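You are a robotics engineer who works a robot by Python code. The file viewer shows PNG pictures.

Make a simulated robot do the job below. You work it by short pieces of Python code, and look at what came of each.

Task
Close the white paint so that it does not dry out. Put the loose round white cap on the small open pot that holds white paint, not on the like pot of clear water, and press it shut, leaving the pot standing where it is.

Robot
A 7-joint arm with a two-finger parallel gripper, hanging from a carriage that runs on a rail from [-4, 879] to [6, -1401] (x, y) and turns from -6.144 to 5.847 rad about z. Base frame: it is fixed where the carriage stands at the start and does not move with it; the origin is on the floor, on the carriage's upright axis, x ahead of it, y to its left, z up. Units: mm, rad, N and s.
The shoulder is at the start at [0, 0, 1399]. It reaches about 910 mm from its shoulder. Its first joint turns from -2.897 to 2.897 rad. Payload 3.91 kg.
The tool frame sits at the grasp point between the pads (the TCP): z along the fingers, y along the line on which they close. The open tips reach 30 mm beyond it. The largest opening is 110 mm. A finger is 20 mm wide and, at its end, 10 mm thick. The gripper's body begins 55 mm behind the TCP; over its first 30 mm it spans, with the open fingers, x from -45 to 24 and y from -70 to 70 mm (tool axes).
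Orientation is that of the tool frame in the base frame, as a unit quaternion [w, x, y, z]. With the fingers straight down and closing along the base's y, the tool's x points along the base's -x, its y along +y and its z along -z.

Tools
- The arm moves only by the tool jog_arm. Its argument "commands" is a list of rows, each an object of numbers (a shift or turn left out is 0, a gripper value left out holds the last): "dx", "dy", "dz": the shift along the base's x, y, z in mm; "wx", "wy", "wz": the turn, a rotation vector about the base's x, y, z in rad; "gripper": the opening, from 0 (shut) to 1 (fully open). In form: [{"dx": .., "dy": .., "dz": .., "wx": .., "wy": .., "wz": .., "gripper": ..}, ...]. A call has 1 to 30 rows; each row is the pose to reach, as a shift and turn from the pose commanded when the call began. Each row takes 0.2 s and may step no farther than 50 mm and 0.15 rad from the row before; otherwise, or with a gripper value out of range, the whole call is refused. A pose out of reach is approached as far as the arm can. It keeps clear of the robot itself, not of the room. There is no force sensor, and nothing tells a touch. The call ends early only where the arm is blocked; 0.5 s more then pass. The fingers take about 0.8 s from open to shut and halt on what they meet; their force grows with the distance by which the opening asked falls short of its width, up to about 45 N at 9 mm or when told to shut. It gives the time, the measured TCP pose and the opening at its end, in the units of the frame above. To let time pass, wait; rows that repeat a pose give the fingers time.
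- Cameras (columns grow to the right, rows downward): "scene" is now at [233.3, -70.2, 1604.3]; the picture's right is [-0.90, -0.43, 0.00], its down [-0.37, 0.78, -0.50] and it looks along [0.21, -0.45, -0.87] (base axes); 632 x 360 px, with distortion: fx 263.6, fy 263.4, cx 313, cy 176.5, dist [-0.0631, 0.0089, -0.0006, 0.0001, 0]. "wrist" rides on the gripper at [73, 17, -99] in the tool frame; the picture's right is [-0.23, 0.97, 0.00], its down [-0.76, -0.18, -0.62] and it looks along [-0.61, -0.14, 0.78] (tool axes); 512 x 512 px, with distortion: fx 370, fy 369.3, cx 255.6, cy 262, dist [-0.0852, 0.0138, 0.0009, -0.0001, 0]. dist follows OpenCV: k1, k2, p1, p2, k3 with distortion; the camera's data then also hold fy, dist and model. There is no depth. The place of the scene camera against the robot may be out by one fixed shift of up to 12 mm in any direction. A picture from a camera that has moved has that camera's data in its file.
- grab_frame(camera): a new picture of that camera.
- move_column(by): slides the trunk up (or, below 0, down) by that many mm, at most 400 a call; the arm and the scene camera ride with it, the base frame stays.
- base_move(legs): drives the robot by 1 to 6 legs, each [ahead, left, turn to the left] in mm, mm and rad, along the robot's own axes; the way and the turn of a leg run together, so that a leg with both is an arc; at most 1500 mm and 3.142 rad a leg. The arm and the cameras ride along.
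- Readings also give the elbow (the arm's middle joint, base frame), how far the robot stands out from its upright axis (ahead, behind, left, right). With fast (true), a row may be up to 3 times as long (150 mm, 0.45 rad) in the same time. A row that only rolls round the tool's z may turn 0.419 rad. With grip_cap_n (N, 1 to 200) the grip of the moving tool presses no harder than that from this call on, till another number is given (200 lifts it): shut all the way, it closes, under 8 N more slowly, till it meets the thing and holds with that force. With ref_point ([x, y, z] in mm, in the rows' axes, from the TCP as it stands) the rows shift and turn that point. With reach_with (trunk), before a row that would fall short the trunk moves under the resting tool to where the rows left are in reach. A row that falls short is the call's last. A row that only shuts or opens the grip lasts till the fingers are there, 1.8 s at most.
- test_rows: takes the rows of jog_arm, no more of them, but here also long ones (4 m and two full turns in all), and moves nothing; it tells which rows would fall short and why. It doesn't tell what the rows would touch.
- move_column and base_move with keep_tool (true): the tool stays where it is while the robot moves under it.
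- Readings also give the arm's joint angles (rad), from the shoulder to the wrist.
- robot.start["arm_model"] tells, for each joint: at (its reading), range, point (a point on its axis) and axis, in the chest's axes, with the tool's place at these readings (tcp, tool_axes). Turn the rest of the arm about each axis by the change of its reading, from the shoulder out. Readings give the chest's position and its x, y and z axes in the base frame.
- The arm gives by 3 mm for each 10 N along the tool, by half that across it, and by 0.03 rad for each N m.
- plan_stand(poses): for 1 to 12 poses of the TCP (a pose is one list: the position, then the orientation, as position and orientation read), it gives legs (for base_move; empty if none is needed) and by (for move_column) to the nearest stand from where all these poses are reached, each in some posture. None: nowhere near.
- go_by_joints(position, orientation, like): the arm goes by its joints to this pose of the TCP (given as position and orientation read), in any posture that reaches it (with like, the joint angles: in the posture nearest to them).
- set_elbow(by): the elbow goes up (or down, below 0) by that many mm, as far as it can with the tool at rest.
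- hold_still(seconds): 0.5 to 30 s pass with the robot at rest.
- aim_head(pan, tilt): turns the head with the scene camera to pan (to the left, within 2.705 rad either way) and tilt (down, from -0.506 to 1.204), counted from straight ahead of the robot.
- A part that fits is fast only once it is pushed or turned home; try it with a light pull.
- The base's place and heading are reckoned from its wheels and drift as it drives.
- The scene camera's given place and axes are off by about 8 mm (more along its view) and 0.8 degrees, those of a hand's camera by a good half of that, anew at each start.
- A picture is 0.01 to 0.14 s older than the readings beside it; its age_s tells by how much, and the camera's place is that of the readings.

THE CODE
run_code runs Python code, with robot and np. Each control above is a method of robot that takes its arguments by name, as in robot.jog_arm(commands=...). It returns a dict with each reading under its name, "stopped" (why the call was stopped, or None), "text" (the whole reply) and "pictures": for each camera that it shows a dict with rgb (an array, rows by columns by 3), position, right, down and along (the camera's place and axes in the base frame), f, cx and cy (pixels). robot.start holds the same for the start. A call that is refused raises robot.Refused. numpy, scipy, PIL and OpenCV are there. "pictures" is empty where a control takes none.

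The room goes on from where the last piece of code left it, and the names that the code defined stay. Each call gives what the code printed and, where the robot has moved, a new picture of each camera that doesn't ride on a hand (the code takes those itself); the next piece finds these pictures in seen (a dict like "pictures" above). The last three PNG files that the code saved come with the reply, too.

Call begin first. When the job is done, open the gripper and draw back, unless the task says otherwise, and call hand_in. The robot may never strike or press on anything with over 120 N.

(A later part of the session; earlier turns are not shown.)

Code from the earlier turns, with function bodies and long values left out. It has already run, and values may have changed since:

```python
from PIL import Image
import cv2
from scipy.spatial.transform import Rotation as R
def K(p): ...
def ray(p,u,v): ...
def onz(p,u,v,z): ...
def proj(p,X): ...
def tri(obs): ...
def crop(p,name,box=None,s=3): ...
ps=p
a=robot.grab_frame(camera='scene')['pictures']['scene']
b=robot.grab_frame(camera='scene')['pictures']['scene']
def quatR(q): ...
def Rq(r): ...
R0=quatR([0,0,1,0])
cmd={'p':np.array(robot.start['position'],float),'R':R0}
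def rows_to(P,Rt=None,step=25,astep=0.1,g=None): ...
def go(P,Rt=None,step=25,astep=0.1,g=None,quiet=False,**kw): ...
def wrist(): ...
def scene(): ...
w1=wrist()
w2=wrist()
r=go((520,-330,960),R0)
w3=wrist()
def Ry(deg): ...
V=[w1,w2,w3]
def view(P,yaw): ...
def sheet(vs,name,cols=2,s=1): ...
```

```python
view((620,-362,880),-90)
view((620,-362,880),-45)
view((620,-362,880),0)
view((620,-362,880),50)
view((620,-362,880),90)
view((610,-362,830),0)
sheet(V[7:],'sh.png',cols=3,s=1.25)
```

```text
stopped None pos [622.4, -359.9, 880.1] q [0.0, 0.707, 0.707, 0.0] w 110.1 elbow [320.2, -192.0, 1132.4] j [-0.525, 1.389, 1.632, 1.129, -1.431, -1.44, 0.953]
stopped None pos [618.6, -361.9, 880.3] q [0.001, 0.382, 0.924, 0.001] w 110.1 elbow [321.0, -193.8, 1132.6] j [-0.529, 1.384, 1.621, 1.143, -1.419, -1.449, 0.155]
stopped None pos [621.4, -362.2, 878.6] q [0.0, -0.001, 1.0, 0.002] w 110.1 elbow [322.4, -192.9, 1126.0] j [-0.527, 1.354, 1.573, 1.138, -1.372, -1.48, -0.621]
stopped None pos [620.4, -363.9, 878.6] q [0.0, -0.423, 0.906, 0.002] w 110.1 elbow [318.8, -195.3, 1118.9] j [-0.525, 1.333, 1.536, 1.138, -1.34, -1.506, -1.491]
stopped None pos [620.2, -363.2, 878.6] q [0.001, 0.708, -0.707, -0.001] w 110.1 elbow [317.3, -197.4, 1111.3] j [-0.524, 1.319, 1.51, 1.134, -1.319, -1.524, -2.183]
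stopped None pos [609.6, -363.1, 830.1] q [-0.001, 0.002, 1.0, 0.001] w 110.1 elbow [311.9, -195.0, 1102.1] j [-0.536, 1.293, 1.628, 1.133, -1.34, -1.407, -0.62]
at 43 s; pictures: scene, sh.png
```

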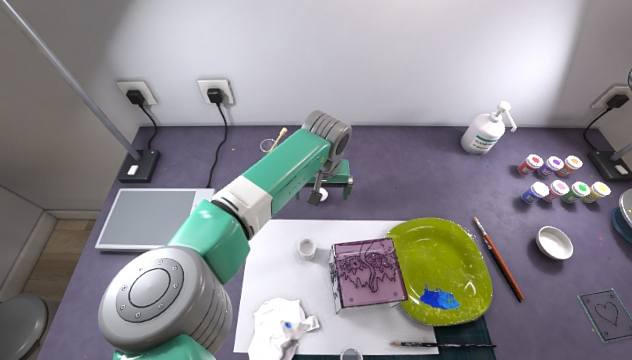

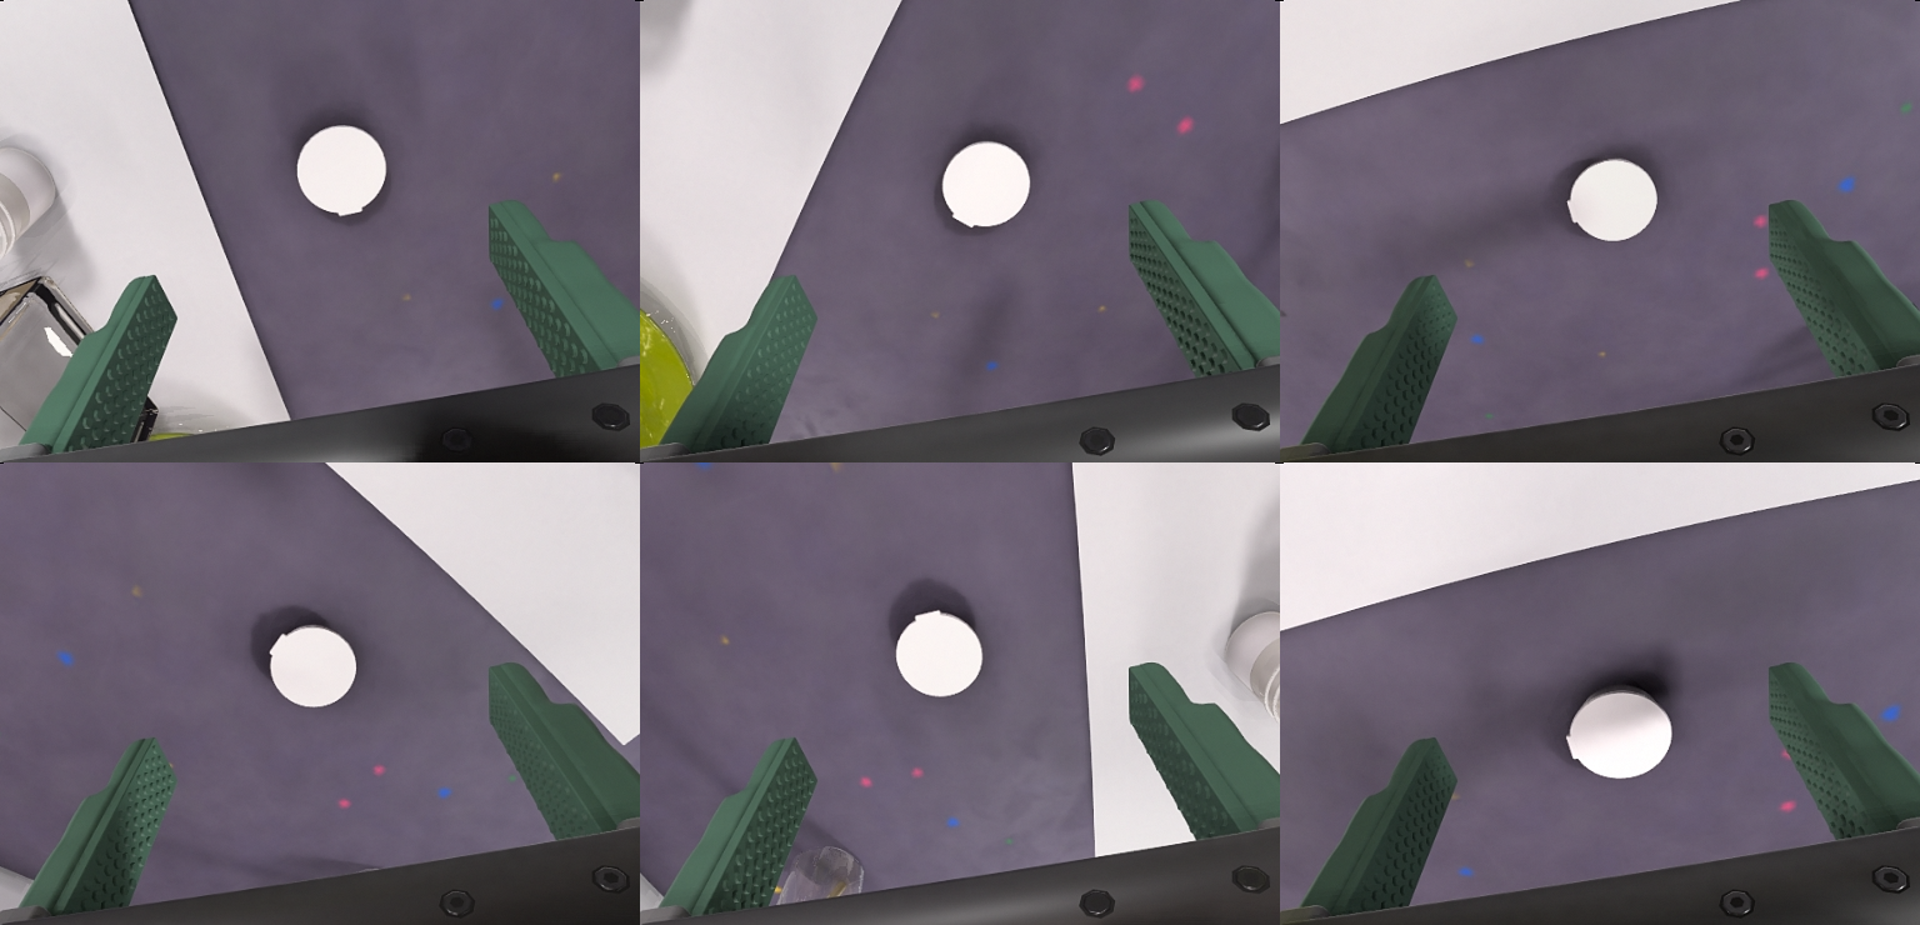

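```python
from scipy.optimize import least_squares
from scipy import ndimage as ndi
z0=757
dots={'p1':('p',onz(w3,333.5,236.5,z0)),'p2':('p',onz(w3,336.2,262,z0)),'b1':('b',onz(w3,377.7,219,z0)),'b2':('b',onz(w3,181,295.5,z0)),
      'y1':('y',onz(w3,178.7,256.5,z0)),'y2':('y',onz(w3,251,303.5,z0))}
def score(rgb,c):
    f=rgb.astype(float)
    return {'p':f[...,0]-f[...,1],'b':f[...,2]-f[...,0],'y':f[...,0]-f[...,2]}[c]
def finddot(v,c,X,rad=11):
    u=proj(v,X)[0]; x,y=int(round(u[0])),int(round(u[1]))
    if x<rad+1 or y<rad+1 or x>510-rad or y>350: return None
    patch=v['rgb'][y-rad:y+rad+1,x-rad:x+rad+1].astype(float)
    if (patch[...,1]>patch[...,2]+3).mean()>0.12 or patch.mean(2).min()<45 or patch.mean(2).max()>190: return None
    s=ndi.gaussian_filter(score(patch,c),0.7); s-=np.median(s)
    if s.max()<{'p':35,'b':35,'y':14}[c]: return None
    m=s>s.max()*0.4
    if m[0].any() or m[-1].any() or m[:,0].any() or m[:,-1].any(): return None
    w=(s-s.max()*0.4)*m; cy,cx=ndi.center_of_mass(w)
    return np.array([x-rad+cx,y-rad+cy])
obs=[]
for i,v in enumerate(V):
    for k,(c,X) in dots.items():
        u=finddot(v,c,X)
        if u is not None: obs.append((i,k,u))
print(len(obs),[(i,k) for i,k,u in obs])
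def capedge(v,C,r=19):
    u0=proj(v,C)[0]; g=v['rgb'].astype(float).mean(2); pts=[]
    for t in np.arange(0,360,6):
        e=proj(v,C+r*np.array([np.cos(np.radians(t)),np.sin(np.radians(t)),0]))[0]
        ss=np.linspace(0.5,1.5,160); P=u0+ss[:,None]*(e-u0)
        val=ndi.map_coordinates(g,[P[:,1],P[:,0]],order=1)
        hi=val[:20].mean(); th=hi-60
        j=np.argmax(val<th)
        if j>0: pts.append((t,*P[j]))
    return np.array(pts)
C0=np.array([638.5,-358.3,765])
E={i:capedge(v,C0) for i,v in enumerate(V) if i>=2}
def corr(v,x):
    Rc=np.stack([v['right'],v['down'],v['along']],1); Rc=R.from_matrix(Rc).as_matrix()
    R2=Rc@R.from_rotvec(x[3:6]).as_matrix()
    q=dict(v); q['position']=v['position']+Rc@x[:3]; q['right'],q['down'],q['along']=R2.T; return q
def onzs(p,U,z):
    n=cv2.undistortPoints(np.array(U,float).reshape(-1,1,2),K(p),np.array(p['dist']))[:,0]
    d=n[:,:1]*p['right']+n[:,1:]*p['down']+p['along']
    return p['position']+d*((z-p['position'][2])/d[:,2])[:,None]
keys=list(dots)
nv=len(V)
def unpack(x): return x[:6],x[6],x[7:11],x[11:11+2*len(keys)].reshape(-1,2),x[11+2*len(keys):].reshape(-1,6)
def res(x):
    he,zt,cap,D,pv=unpack(x); out=[]
    Vc=[corr(v,he+pv[i]) for i,v in enumerate(V)]
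    for i,k,u in obs: out+=list((proj(Vc[i],[*D[keys.index(k)],zt])[0]-u)/0.4)
    for i,e in E.items():
        m=(np.abs(((e[:,0]-268+180)%360)-180)>30)
        P=onzs(Vc[i],e[m,1:],cap[2]); out+=list((np.hypot(P[:,0]-cap[0],P[:,1]-cap[1])-cap[3])/0.6)
    out+=list(he[:3]/4)+list(he[3:]/0.008)
    out+=list((pv[:,:3]/0.3).ravel())+list((pv[:,3:]/0.001).ravel())
    return np.array(out)
x0=np.r_[np.zeros(6),z0,C0,19,np.array([dots[k][1][:2] for k in keys]).ravel(),np.zeros(6*nv)]
sol=least_squares(res,x0,loss='soft_l1',x_scale='jac')
he,zt,cap,D,pv=unpack(sol.x)
np.set_printoptions(precision=4,suppress=True,linewidth=150)
print(he,zt,cap,D,sep='\n'); print(pv)
cov=np.linalg.inv(sol.jac.T@sol.jac); print(np.sqrt(np.diag(cov))[:11])
print(np.sqrt((sol.fun[:2*len(obs)]**2).mean())*0.4)
```

```text
40 [(0, 'p1'), (0, 'p2'), (0, 'b2'), (0, 'y1'), (1, 'b1'), (1, 'y1'), (2, 'p1'), (2, 'p2'), (2, 'b1'), (2, 'b2'), (2, 'y1'), (2, 'y2'), (3, 'p1'), (3, 'p2'), (3, 'b1'), (3, 'b2'), (3, 'y1'), (4, 'p1'), (4, 'p2'), (4, 'b2'), (4, 'y1'), (4, 'y2'), (5, 'p1'), (5, 'b2'), (5, 'y1'), (5, 'y2'), (8, 'y1'), (8, 'y2'), (9, 'p2'), (9, 'b1'), (9, 'b2'), (9, 'y1'), (9, 'y2'), (10, 'p1'), (10, 'p2'), (10, 'b1'), (10, 'y1'), (11, 'p1'), (12, 'p2'), (12, 'b2')]
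[ 1.2577 -3.1635 -2.1933  0.0025 -0.0037 -0.0045]
754.8422196794024
[ 631.1649 -357.6778  767.7292   20.4902]
[[ 663.7263 -285.4814]
 [ 696.3665 -285.6896]
 [ 652.2598 -241.4334]
 [ 705.8817 -461.265 ]
 [ 653.2333 -444.5986]
 [ 735.7345 -387.3153]]
[[ 0.0551  0.0331  0.0223 -0.0002  0.0003  0.    ]
 [-0.055  -0.1322 -0.0107  0.0007 -0.0003 -0.    ]
 [-0.2169 -0.3207  0.0024  0.0013 -0.0008  0.0001]
 [-0.0073  0.4265 -0.0403 -0.0011 -0.0001 -0.    ]
 [-0.0312  0.3768  0.23   -0.0011  0.0001 -0.0003]
 [ 0.0046 -0.0634 -0.0593  0.0002  0.     -0.    ]
 [-0.516  -0.2018 -0.0395  0.0006 -0.001  -0.0005]
 [ 0.1231  0.1171  0.05   -0.0003  0.0003  0.0001]
 [ 0.4467  0.1461  0.0047 -0.0004  0.001   0.0002]
 [-0.0196 -0.1626  0.1969  0.0003 -0.      0.0003]
 [-0.1583 -0.2686 -0.1865  0.0006 -0.0003 -0.    ]
 [ 0.1562  0.0236  0.0933 -0.      0.0004  0.0001]
 [ 0.1493  0.1332 -0.3215 -0.0006  0.0002 -0.0001]]
[0.4462 3.2456 4.041  0.0017 0.0016 0.0028 5.2376 0.2229 0.2123 5.2292 0.0734]
0.11506128493014721
at 43 s; pictures: none, as the robot has not moved
```

```python
def viewR(P,Rt):
    r=go(P,Rt,step=25,astep=0.12)
    robot.hold_still(seconds=0.5)
    w=wrist(); w['tcp']=r['position']; w['q']=r['orientation']; V.append(w); return w
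go((600,-358,890),R0)
viewR((575,-345,880),R.from_euler('y',-22,degrees=True)*R0)
viewR((595,-350,880),R.from_euler('x',-25,degrees=True)*R0)
viewR((595,-375,880),R.from_euler('x',25,degrees=True)*R0)
go((595,-358,880),R0)
G=[]
for g in (1.0,0.75,0.5,0.25,0.0):
    r=robot.jog_arm(commands=[{'gripper':g}]); r=robot.hold_still(seconds=0.6)
    w=wrist(); w['gw']=r['gripper_width']; w['tcp']=r['position']; w['q']=r['orientation'];G.append(w); print(r['gripper_width'])
sheet(V[13:]+G[2:],'sh.png',cols=3,s=1.25)
```

```text
stopped None pos [600.8, -356.0, 889.1] q [0.001, 0.0, 1.0, 0.001] w 110.1 elbow [311.4, -168.2, 1127.1] j [-0.599, 1.375, 1.593, 1.267, -1.389, -1.492, -0.679]
stopped None pos [575.0, -345.8, 880.5] q [0.192, -0.001, 0.981, 0.001] w 110.1 elbow [257.4, -104.9, 1111.6] j [-0.848, 1.33, 1.7, 1.719, -0.997, -1.253, -0.963]
stopped None pos [595.3, -349.6, 879.8] q [0.003, 0.002, 0.976, -0.219] w 110.1 elbow [273.5, -137.7, 1086.2] j [-0.747, 1.229, 1.473, 1.241, -1.613, -1.349, -0.428]
stopped None pos [595.9, -376.3, 879.1] q [0.0, -0.002, 0.976, 0.216] w 110.1 elbow [343.0, -242.4, 1153.3] j [-0.368, 1.471, 1.812, 1.183, -1.278, -1.639, -0.859]
stopped None pos [596.0, -356.9, 878.9] q [0.0, 0.0, 1.0, -0.001] w 110.1 elbow [310.2, -168.9, 1131.6] j [-0.606, 1.379, 1.642, 1.278, -1.408, -1.449, -0.688]
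110.1
82.9
55.0
28.1
0.0
at 57 s; pictures: scene, sh.png
```

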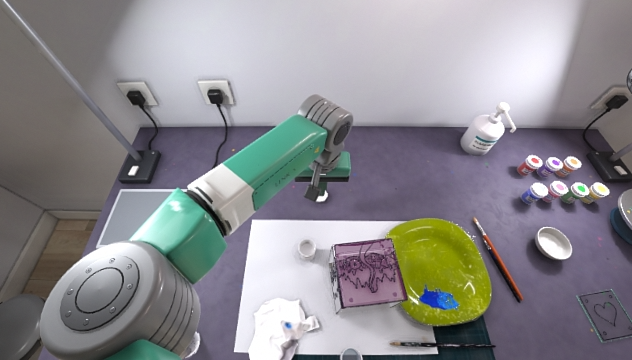

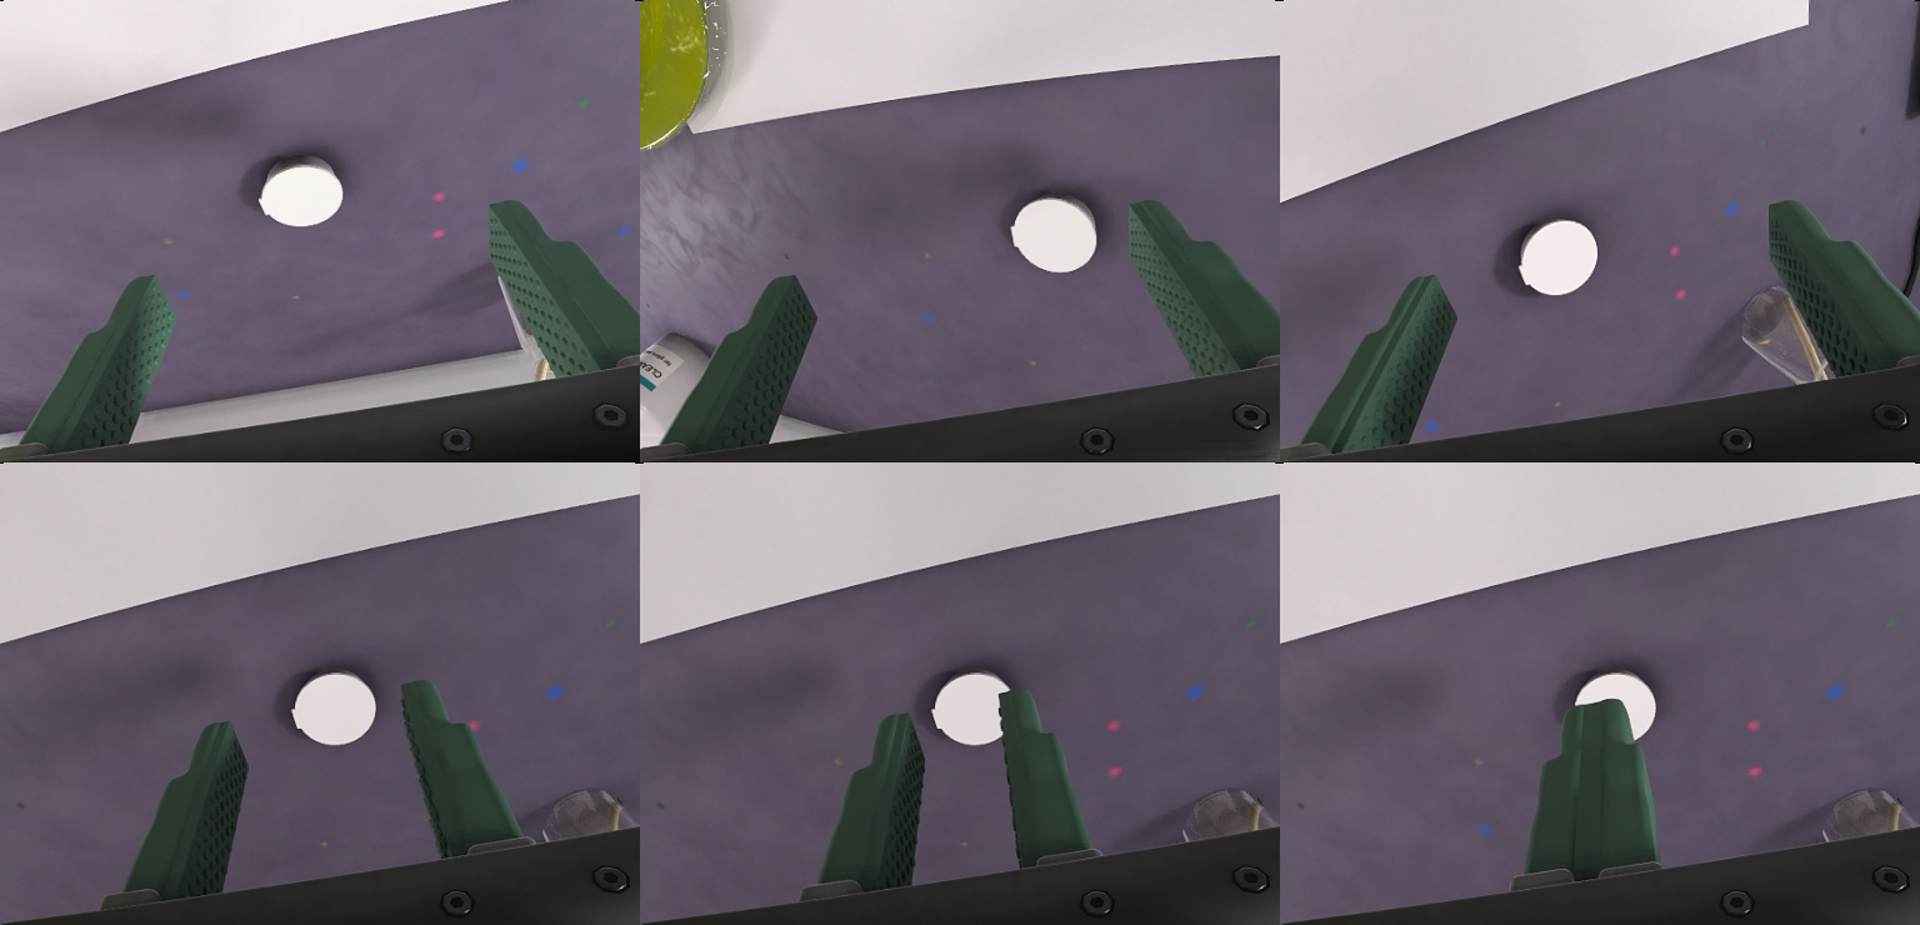

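```python
obs=[]
for i,v in enumerate(V):
    vc=corr(v,he)
    for j,(k,(c,X)) in enumerate(dots.items()):
        u=finddot(vc,c,[*D[j],zt],rad=9)
        if u is not None: obs.append((i,k,u))
print(len(obs))
E={i:capedge(corr(v,he),cap[:3],20.5) for i,v in enumerate(V) if i>=2}
nv=len(V)
x0=np.r_[he,zt,cap,D.ravel(),np.zeros(6*nv)]
sol=least_squares(res,x0,loss='soft_l1',x_scale='jac')
he,zt,cap,D,pv=unpack(sol.x)
print(he,zt,cap,sep='\n'); print(pv)
cov=np.linalg.inv(sol.jac.T@sol.jac); print(np.sqrt(np.diag(cov))[:11])
print(np.sqrt((sol.fun[:2*len(obs)]**2).mean())*0.4)
def toolcam(v):
    vc=corr(v,he); Rt=quatR(v['q']).as_matrix(); q=dict(vc)
    q['position']=Rt.T@(vc['position']-np.array(v['tcp']))
    for k in ('right','down','along'): q[k]=Rt.T@vc[k]
    return q
TC=[toolcam(v) for v in V[3:]]
T=dict(TC[0])
for k in ('position','right','down','along'):
    A=np.array([t[k] for t in TC]); T[k]=A.mean(0); print(k,T[k],A.std(0))
def draw(p,name,curves,box=None,s=4,rgb=None):
    box=box or (0,0,512,512)
    im=np.array(Image.fromarray(p['rgb'] if rgb is None else rgb).crop(box).resize(((box[2]-box[0])*s,(box[3]-box[1])*s),Image.BICUBIC))
    for X,col in curves:
        for u in proj(p,X):
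            cv2.circle(im,(int(round((u[0]+.5-box[0])*s)),int(round((u[1]+.5-box[1])*s))),1,col,-1)
    if name: Image.fromarray(im).save(name)
    return im
def fing(w): return [(np.array([[x,sy*w/2,z] for x in np.linspace(-10,10,11) for z in (30,)]+[[x,sy*w/2,z] for x in (-10,10) for z in np.arange(0,30,5)]),(255,0,0)) for sy in (-1,1)]
draw(T,'f.png',fing(110),(60,120,480,320),4,G[0]['rgb'])
draw(T,'f2.png',fing(55),(100,140,400,320),5,G[2]['rgb'])
```

```text
70
[ 0.9582 -0.9447 -5.3832  0.0016 -0.0027 -0.004 ]
758.8615784570648
[ 631.2461 -357.5784  771.7672   20.5028]
[[ 0.0234 -0.0116  0.0379  0.0001  0.0001 -0.    ]
 [-0.053  -0.1601 -0.0004  0.0009 -0.0003 -0.0001]
 [-0.1995 -0.3147  0.0254  0.0014 -0.0007  0.0001]
 [-0.0131  0.4809 -0.0335 -0.0013 -0.0002 -0.0001]
 [ 0.0171  0.4061  0.2767 -0.0012  0.0002 -0.0003]
 [ 0.0573 -0.0814 -0.0346  0.0003  0.0002 -0.    ]
 [-0.5197 -0.2326 -0.0618  0.0008 -0.0008 -0.0005]
 [ 0.3027 -0.0104  0.1245 -0.0001  0.0002  0.0004]
 [ 0.5797  0.1557  0.0223 -0.0004  0.0012  0.0001]
 [ 0.0798 -0.0781  0.2673  0.0001  0.0002  0.0004]
 [-0.1088 -0.1589 -0.0898  0.0004 -0.0003  0.0001]
 [ 0.1529  0.0938  0.0938 -0.0001  0.0003  0.0003]
 [ 0.3083  0.2599 -0.288  -0.0008  0.0005 -0.0002]
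 [-0.3808  0.356  -0.5202 -0.0011 -0.0004 -0.0004]
 [-0.0586 -0.0406  0.158  -0.      0.0002 -0.0002]
 [-0.1215 -0.4885 -0.2033  0.0005 -0.0003  0.0002]]
[0.3523 0.5429 0.7178 0.0012 0.0014 0.0019 0.7544 0.2201 0.1968 0.7161 0.0643]
0.11536540587369865
position [  77.0247   18.6497 -102.5629] [0.8825 1.1257 0.8776]
right [-0.2259  0.9741  0.004 ] [0.0026 0.0006 0.0015]
down [-0.7634 -0.1745 -0.6219] [0.0013 0.002  0.0017]
along [-0.6052 -0.1435  0.7831] [0.0017 0.0024 0.0013]
at 57 s; pictures: f.png, f2.png
```

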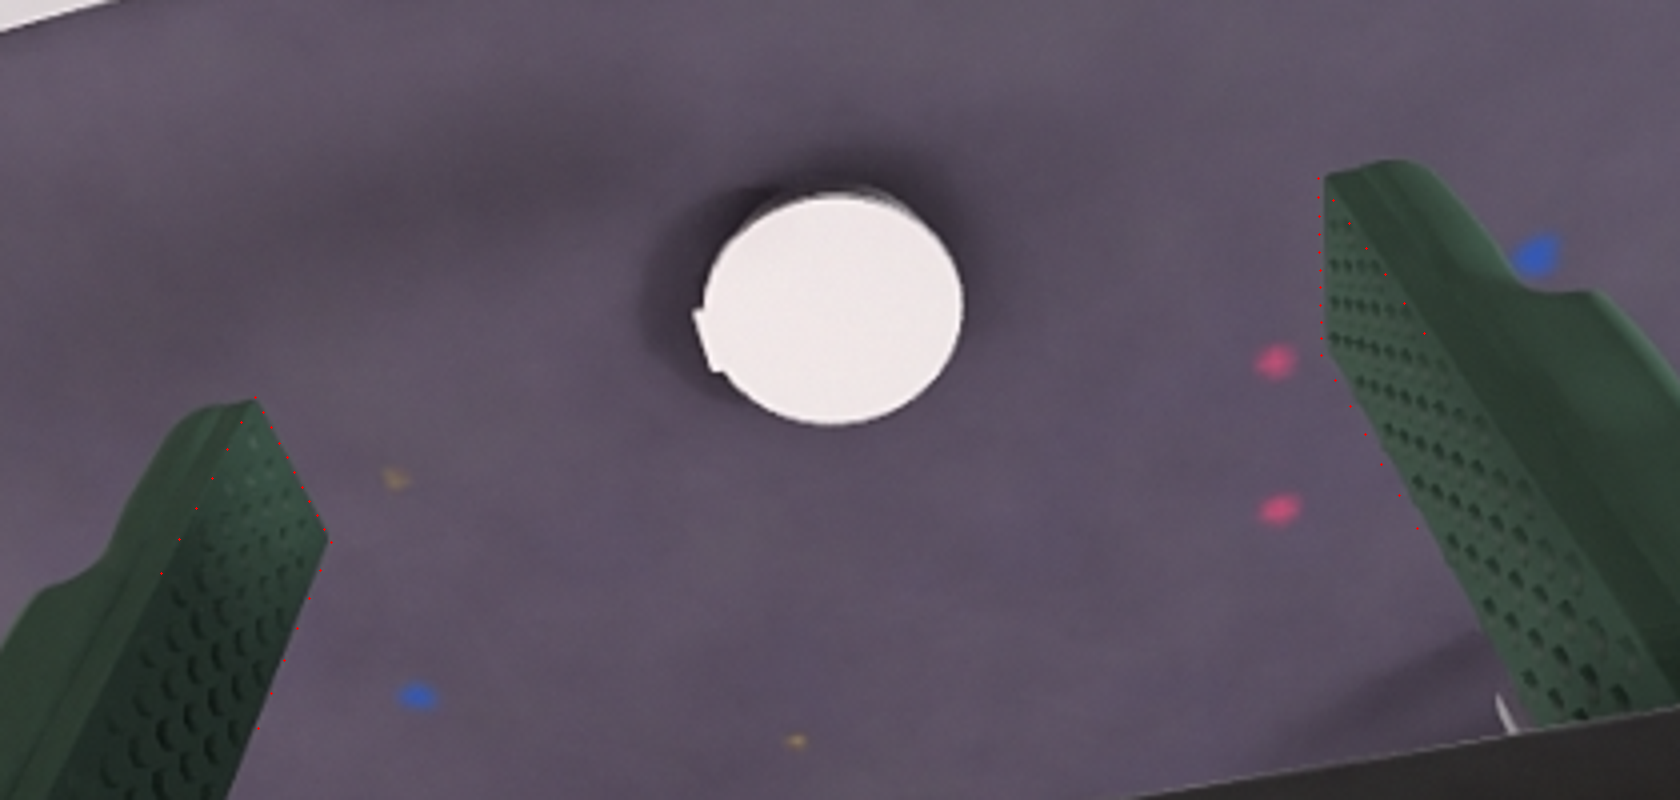

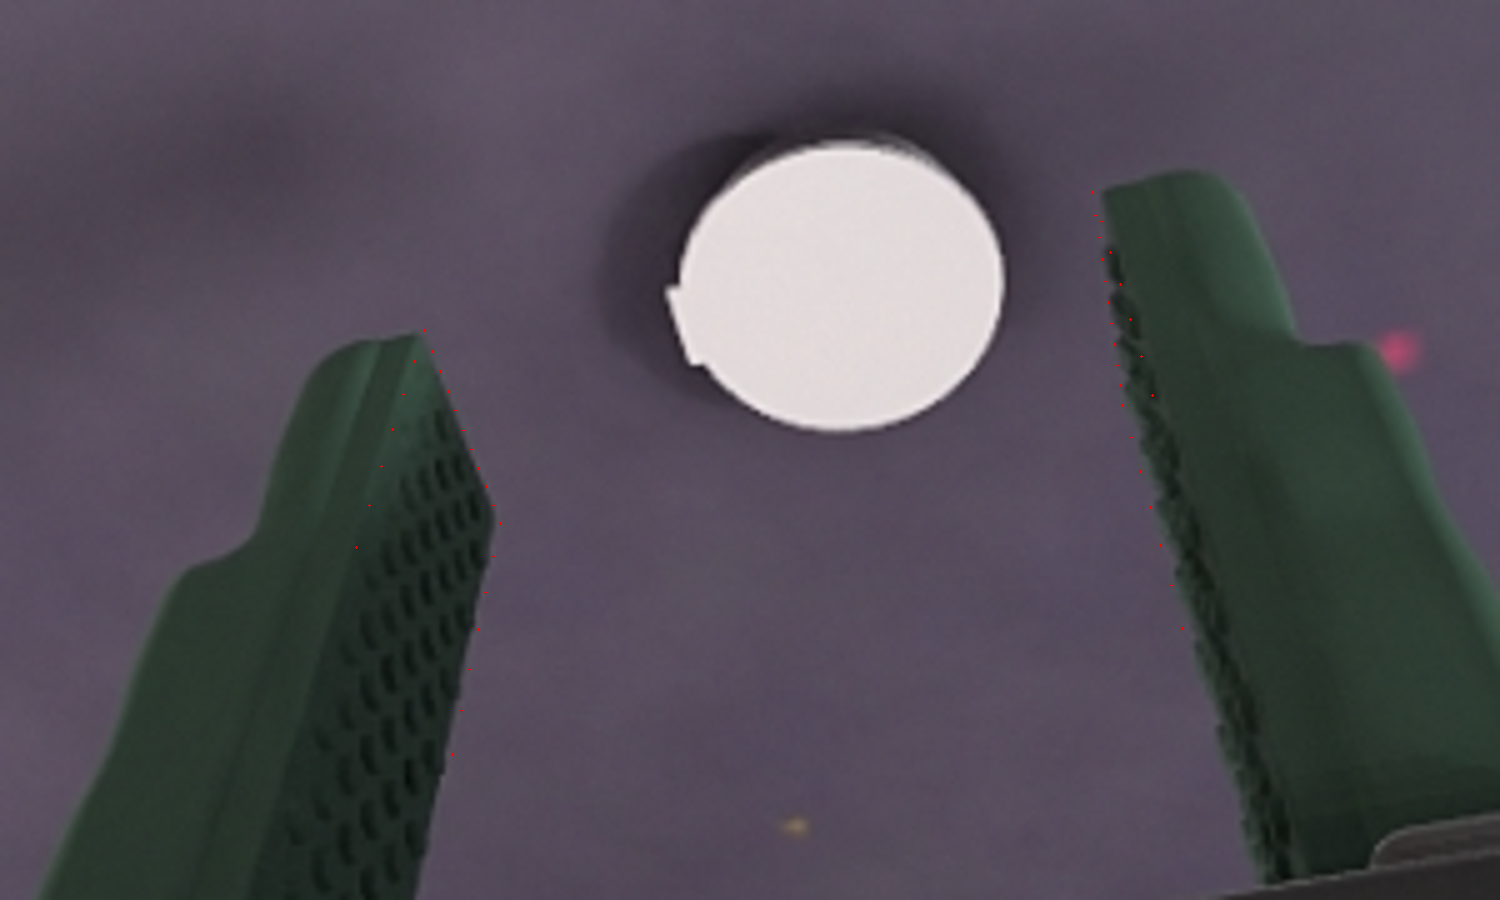

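```python
def circ(c,r,z,n=72): 
    t=np.linspace(0,2*np.pi,n,endpoint=False); return np.stack([c[0]+r*np.cos(t),c[1]+r*np.sin(t),np.full(n,z)],1)
v=corr(V[13],he+pv[13]); 
g=(255*(v['rgb']/255.)**0.6).astype(np.uint8)
draw(v,'c.png',[(circ(cap,20.5,zt),(255,0,0)),(circ(cap,20.5,cap[2]),(0,255,0))],(185,105,295,195),10,g)
robot.jog_arm(commands=[{'gripper':1.0}])
go((580,-340,930),R0)
n0=len(V)
viewR((530,-325,925),Ry(-90))
viewR((475,-325,925),Ry(-90))
viewR((475,-275,925),Ry(-90))
viewR((475,-300,925),Ry(-135))
viewR((460,-320,925),Ry(-45))
viewR((440,-320,925),Ry(0))
sheet(V[n0:],'sh.png',cols=3,s=1.25)
```

```text
stopped None pos [577.6, -339.7, 928.5] q [0.0, 0.0, 1.0, 0.0] w 110.2 elbow [296.5, -135.3, 1157.0] j [-0.693, 1.456, 1.609, 1.417, -1.463, -1.513, -0.73]
stopped None pos [530.3, -325.7, 925.4] q [0.001, 0.708, 0.706, 0.0] w 110.2 elbow [271.3, -101.8, 1167.8] j [-0.826, 1.506, 1.679, 1.637, -1.499, -1.463, 0.754]
stopped None pos [474.9, -327.8, 925.8] q [0.001, 0.708, 0.707, 0.0] w 110.2 elbow [243.6, -75.7, 1170.5] j [-0.934, 1.513, 1.698, 1.864, -1.478, -1.461, 0.632]
stopped None pos [474.7, -276.4, 924.0] q [0.001, 0.708, 0.707, 0.0] w 110.2 elbow [215.2, -49.6, 1166.1] j [-1.033, 1.508, 1.696, 1.848, -1.478, -1.464, 0.749]
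stopped None pos [474.9, -301.2, 923.7] q [-0.001, 0.924, 0.382, 0.002] w 110.2 elbow [225.2, -62.0, 1177.9] j [-0.983, 1.536, 1.716, 1.861, -1.494, -1.443, 1.471]
stopped None pos [461.9, -320.8, 924.7] q [0.002, 0.383, 0.924, 0.001] w 110.2 elbow [229.9, -64.7, 1159.5] j [-0.977, 1.485, 1.682, 1.918, -1.449, -1.494, -0.166]
stopped None pos [439.9, -319.0, 924.6] q [-0.001, 0.0, 1.0, -0.001] w 110.2 elbow [220.9, -54.3, 1148.0] j [-1.021, 1.44, 1.669, 1.988, -1.415, -1.534, -0.974]
at 74 s; pictures: scene, c.png, sh.png
```

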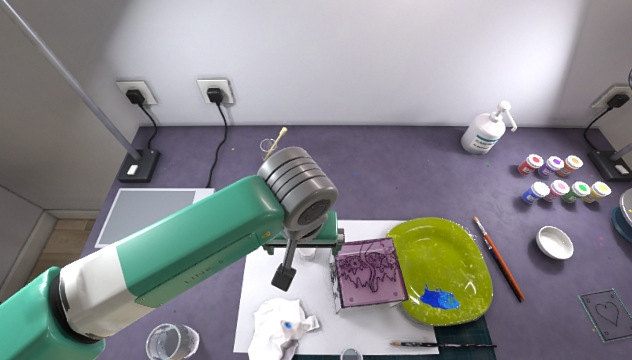

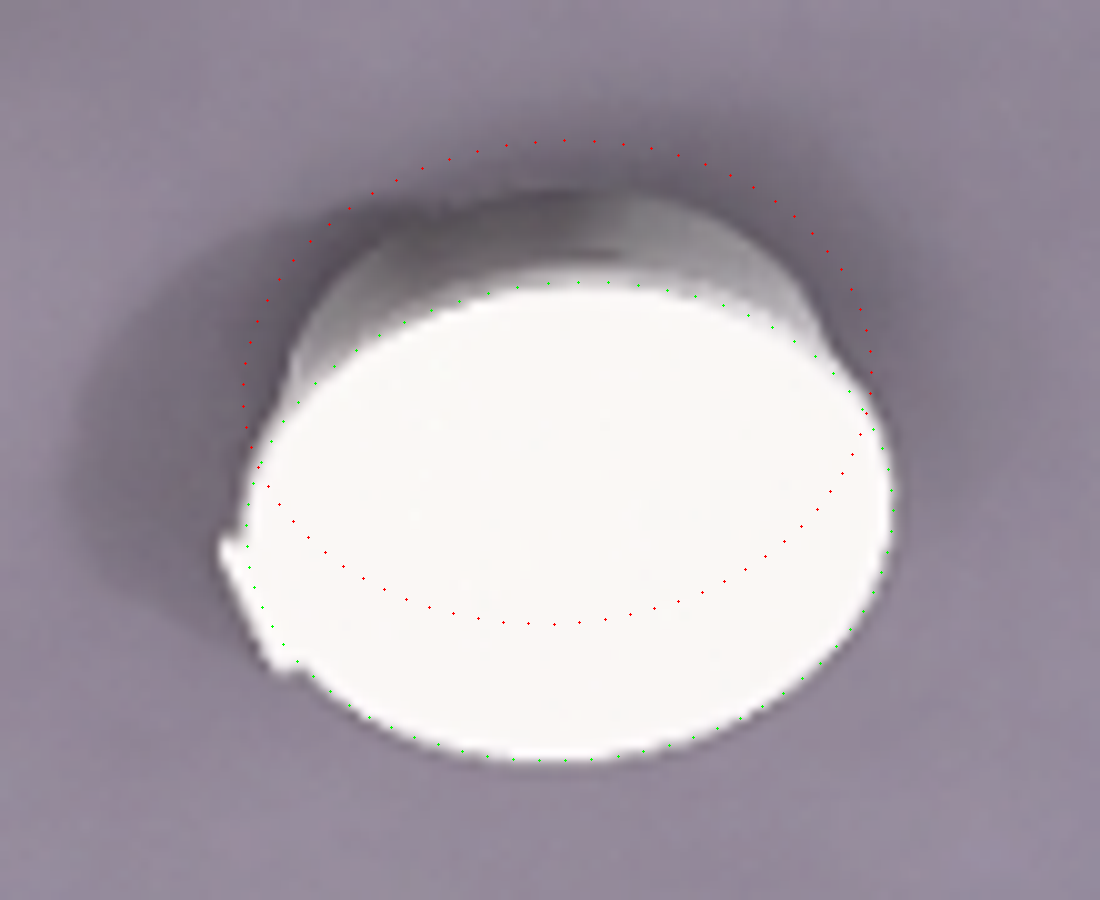

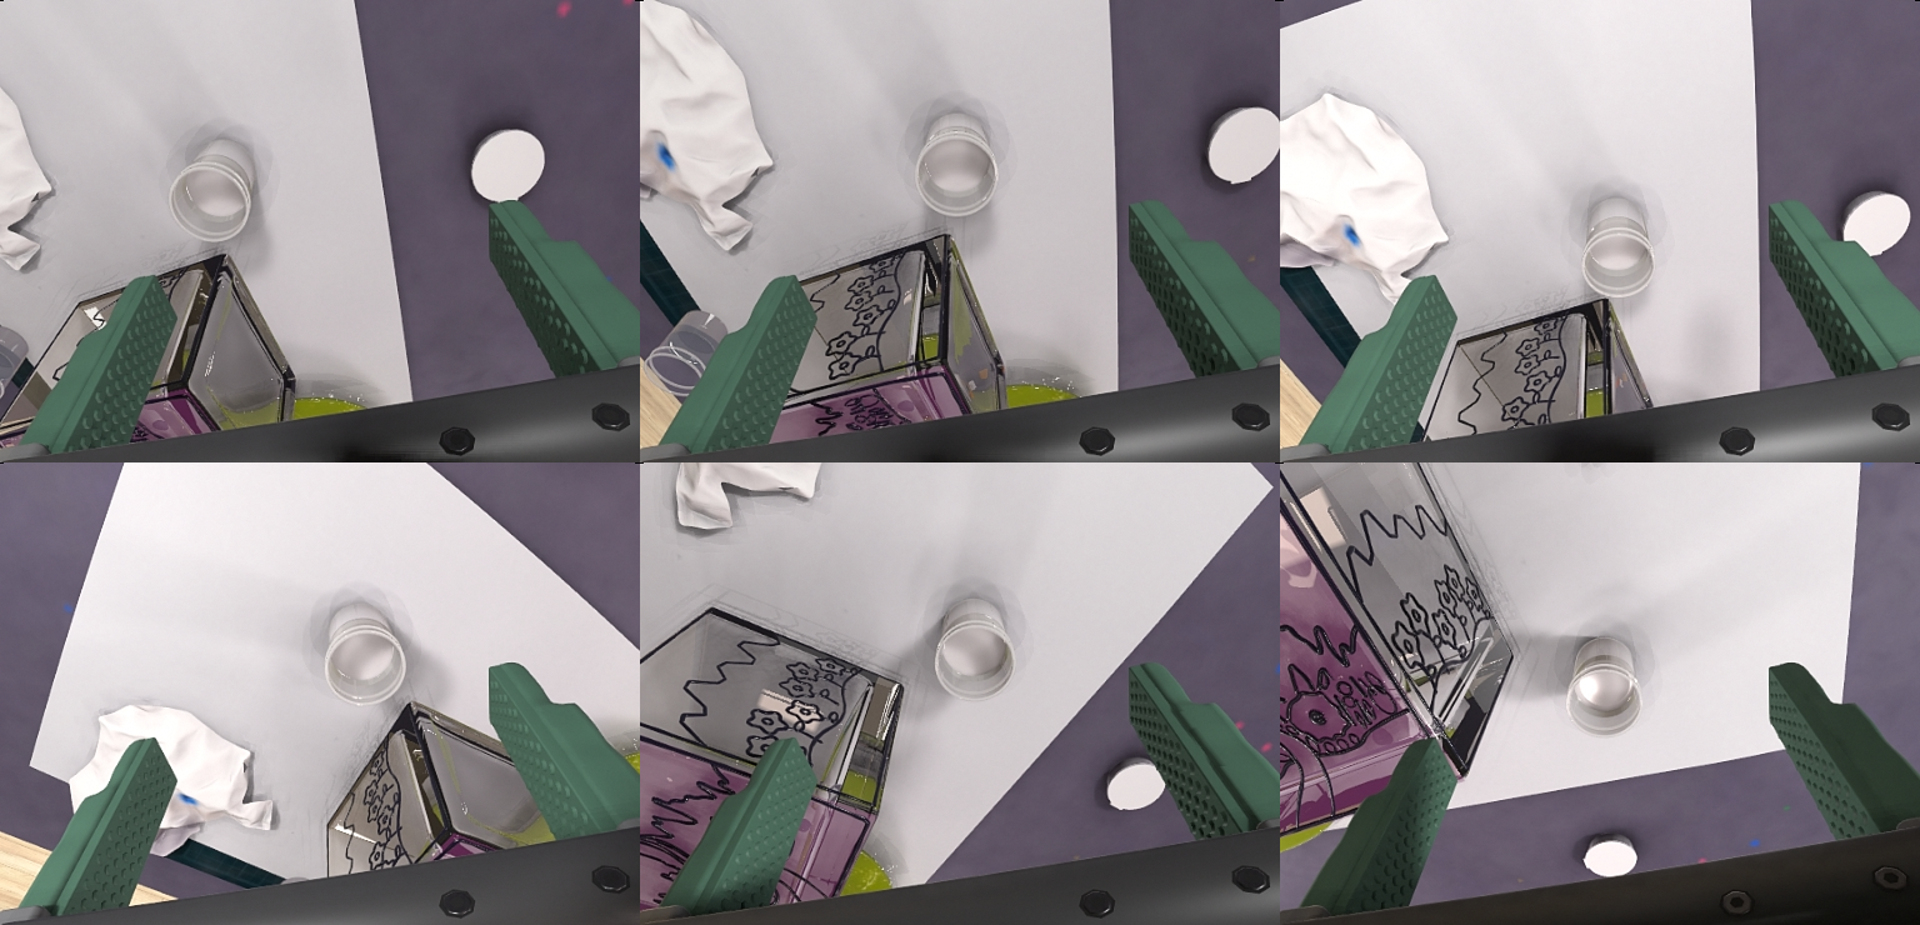

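```python
pot=np.array([472,-326,808.])
def tiles(vs,C,curves,name,half=45,s=7,cols=3,enh=True):
    ims=[]
    for v in vs:
        u=proj(v,C)[0]; x,y=int(u[0]),int(u[1]); box=(x-half,y-half,x+half,y+half)
        g=v['rgb'].astype(float)
        if enh:
            pt=g[max(0,y-half+10):y+half-10,max(0,x-half+10):x+half-10]; lo,hi=np.percentile(pt,5)-25,np.percentile(pt,99.7)+5
            g=np.clip((g-lo)/(hi-lo)*255,0,255)
        ims.append(draw(v,None,curves,box,s,g.astype(np.uint8)))
    while len(ims)%cols: ims.append(ims[0]*0)
    Image.fromarray(np.vstack([np.hstack(ims[i:i+cols]) for i in range(0,len(ims),cols)])).save(name)
PV=[corr(v,he) for v in V[n0:]]
tiles(PV,pot-[0,0,10],[(circ(pot,20.5,pot[2],36),(255,0,0))],'p.png')
```

```text
at 74 s; pictures: p.png
```

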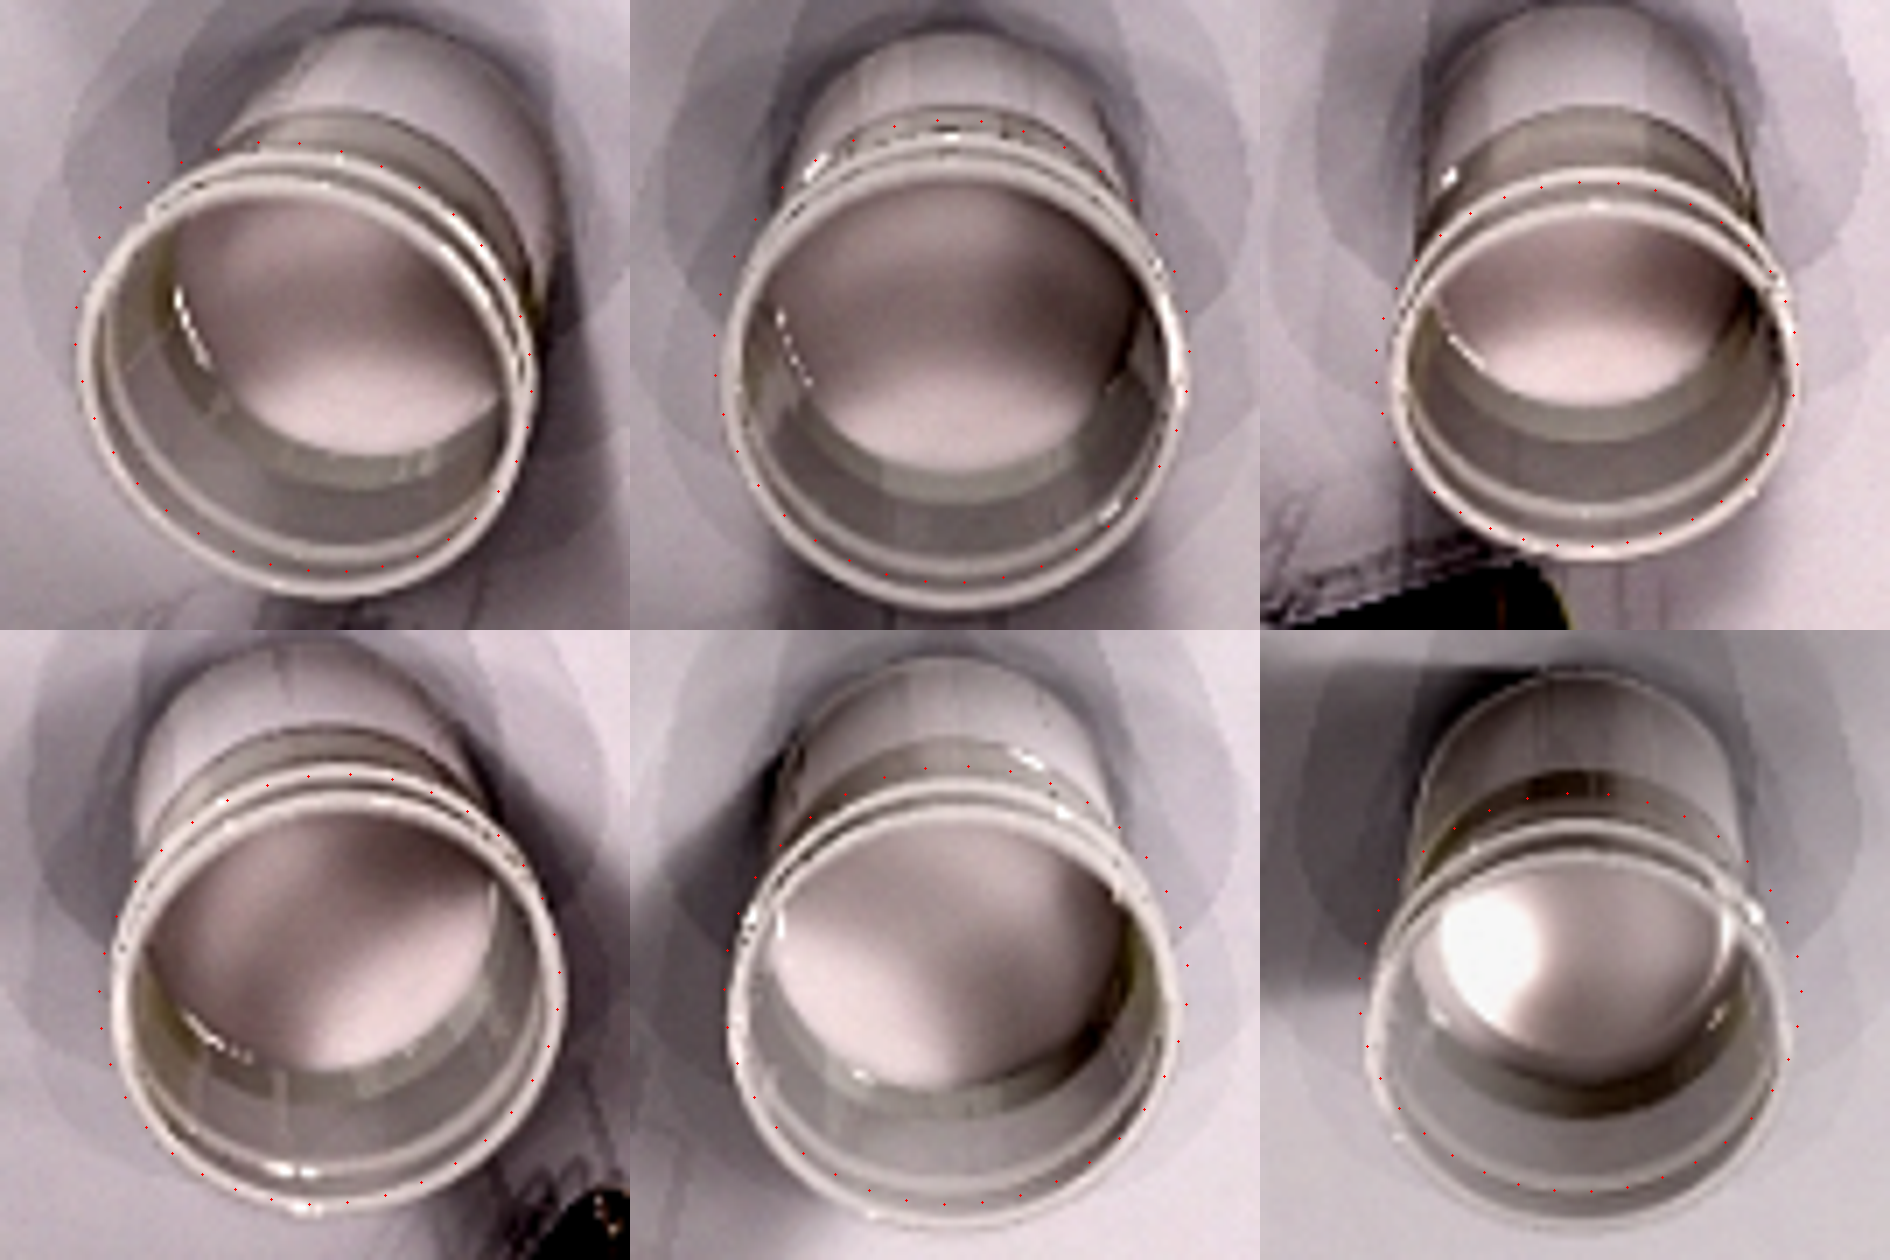

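```python
from scipy.optimize import minimize
def ridge(v):
    g=np.clip(v['rgb'].astype(float).mean(2),0,225); return ndi.gaussian_filter(g,0.6)-ndi.gaussian_filter(g,2.0)
def fitrim(vs,x0,fix=None):
    RI=[ridge(v) for v in vs]
    def f(x):
        if fix is not None: x=np.r_[x,fix]
        s=0
        for v,ri in zip(vs,RI):
            U=proj(v,circ(x,x[3],x[2],120)); s+=ndi.map_coordinates(ri,[U[:,1],U[:,0]],order=1).mean()
        return -s/len(vs)
    r=minimize(f,x0,method='Nelder-Mead',options=dict(initial_simplex=np.vstack([x0,x0+0.7*np.eye(len(x0))]),xatol=0.01,fatol=0.001))
    return r.x,r.fun
for z in (810,813,816):
    print(fitrim(PV,np.array([472.5,-326,z,19.2])))
rim,_=fitrim(PV,np.array([472.5,-326,814,19.2]))
for v in PV+[corr(V[1],he),corr(V[2],he),corr(V[6],he)]: print(fitrim([v],rim[:2],rim[2:]))
tiles(PV,pot-[0,0,10],[(circ(rim,rim[3],rim[2],36),(255,0,0)),(circ(rim,17,761,36),(0,255,0))],'p.png')
```

```text
(array([ 472.3574, -326.959 ,  811.5587,   19.1666]), np.float64(-7.808746304457061))
(array([ 472.3806, -326.8815,  811.6955,   19.1753]), np.float64(-7.818636936489582))
(array([ 473.2676, -325.9564,  814.6958,   18.9296]), np.float64(-6.302061581304232))
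(array([ 473.2521, -326.2064]), np.float64(-15.012657517284584))
(array([ 472.2386, -326.3041]), np.float64(-14.419535622596774))
(array([ 473.2803, -323.9966]), np.float64(-15.779858771170806))
(array([ 473.5234, -325.3582]), np.float64(-16.48816429914421))
(array([ 471.9156, -326.2909]), np.float64(-12.562260310379248))
(array([ 473.5925, -326.3361]), np.float64(-8.798887732043784))
(array([ 474.1887, -326.7937]), np.float64(-8.058581551705625))
(array([ 473.9455, -326.5288]), np.float64(-16.342627407329392))
(array([ 474.7359, -327.5463]), np.float64(-14.275236745720559))
at 74 s; pictures: p.png
```

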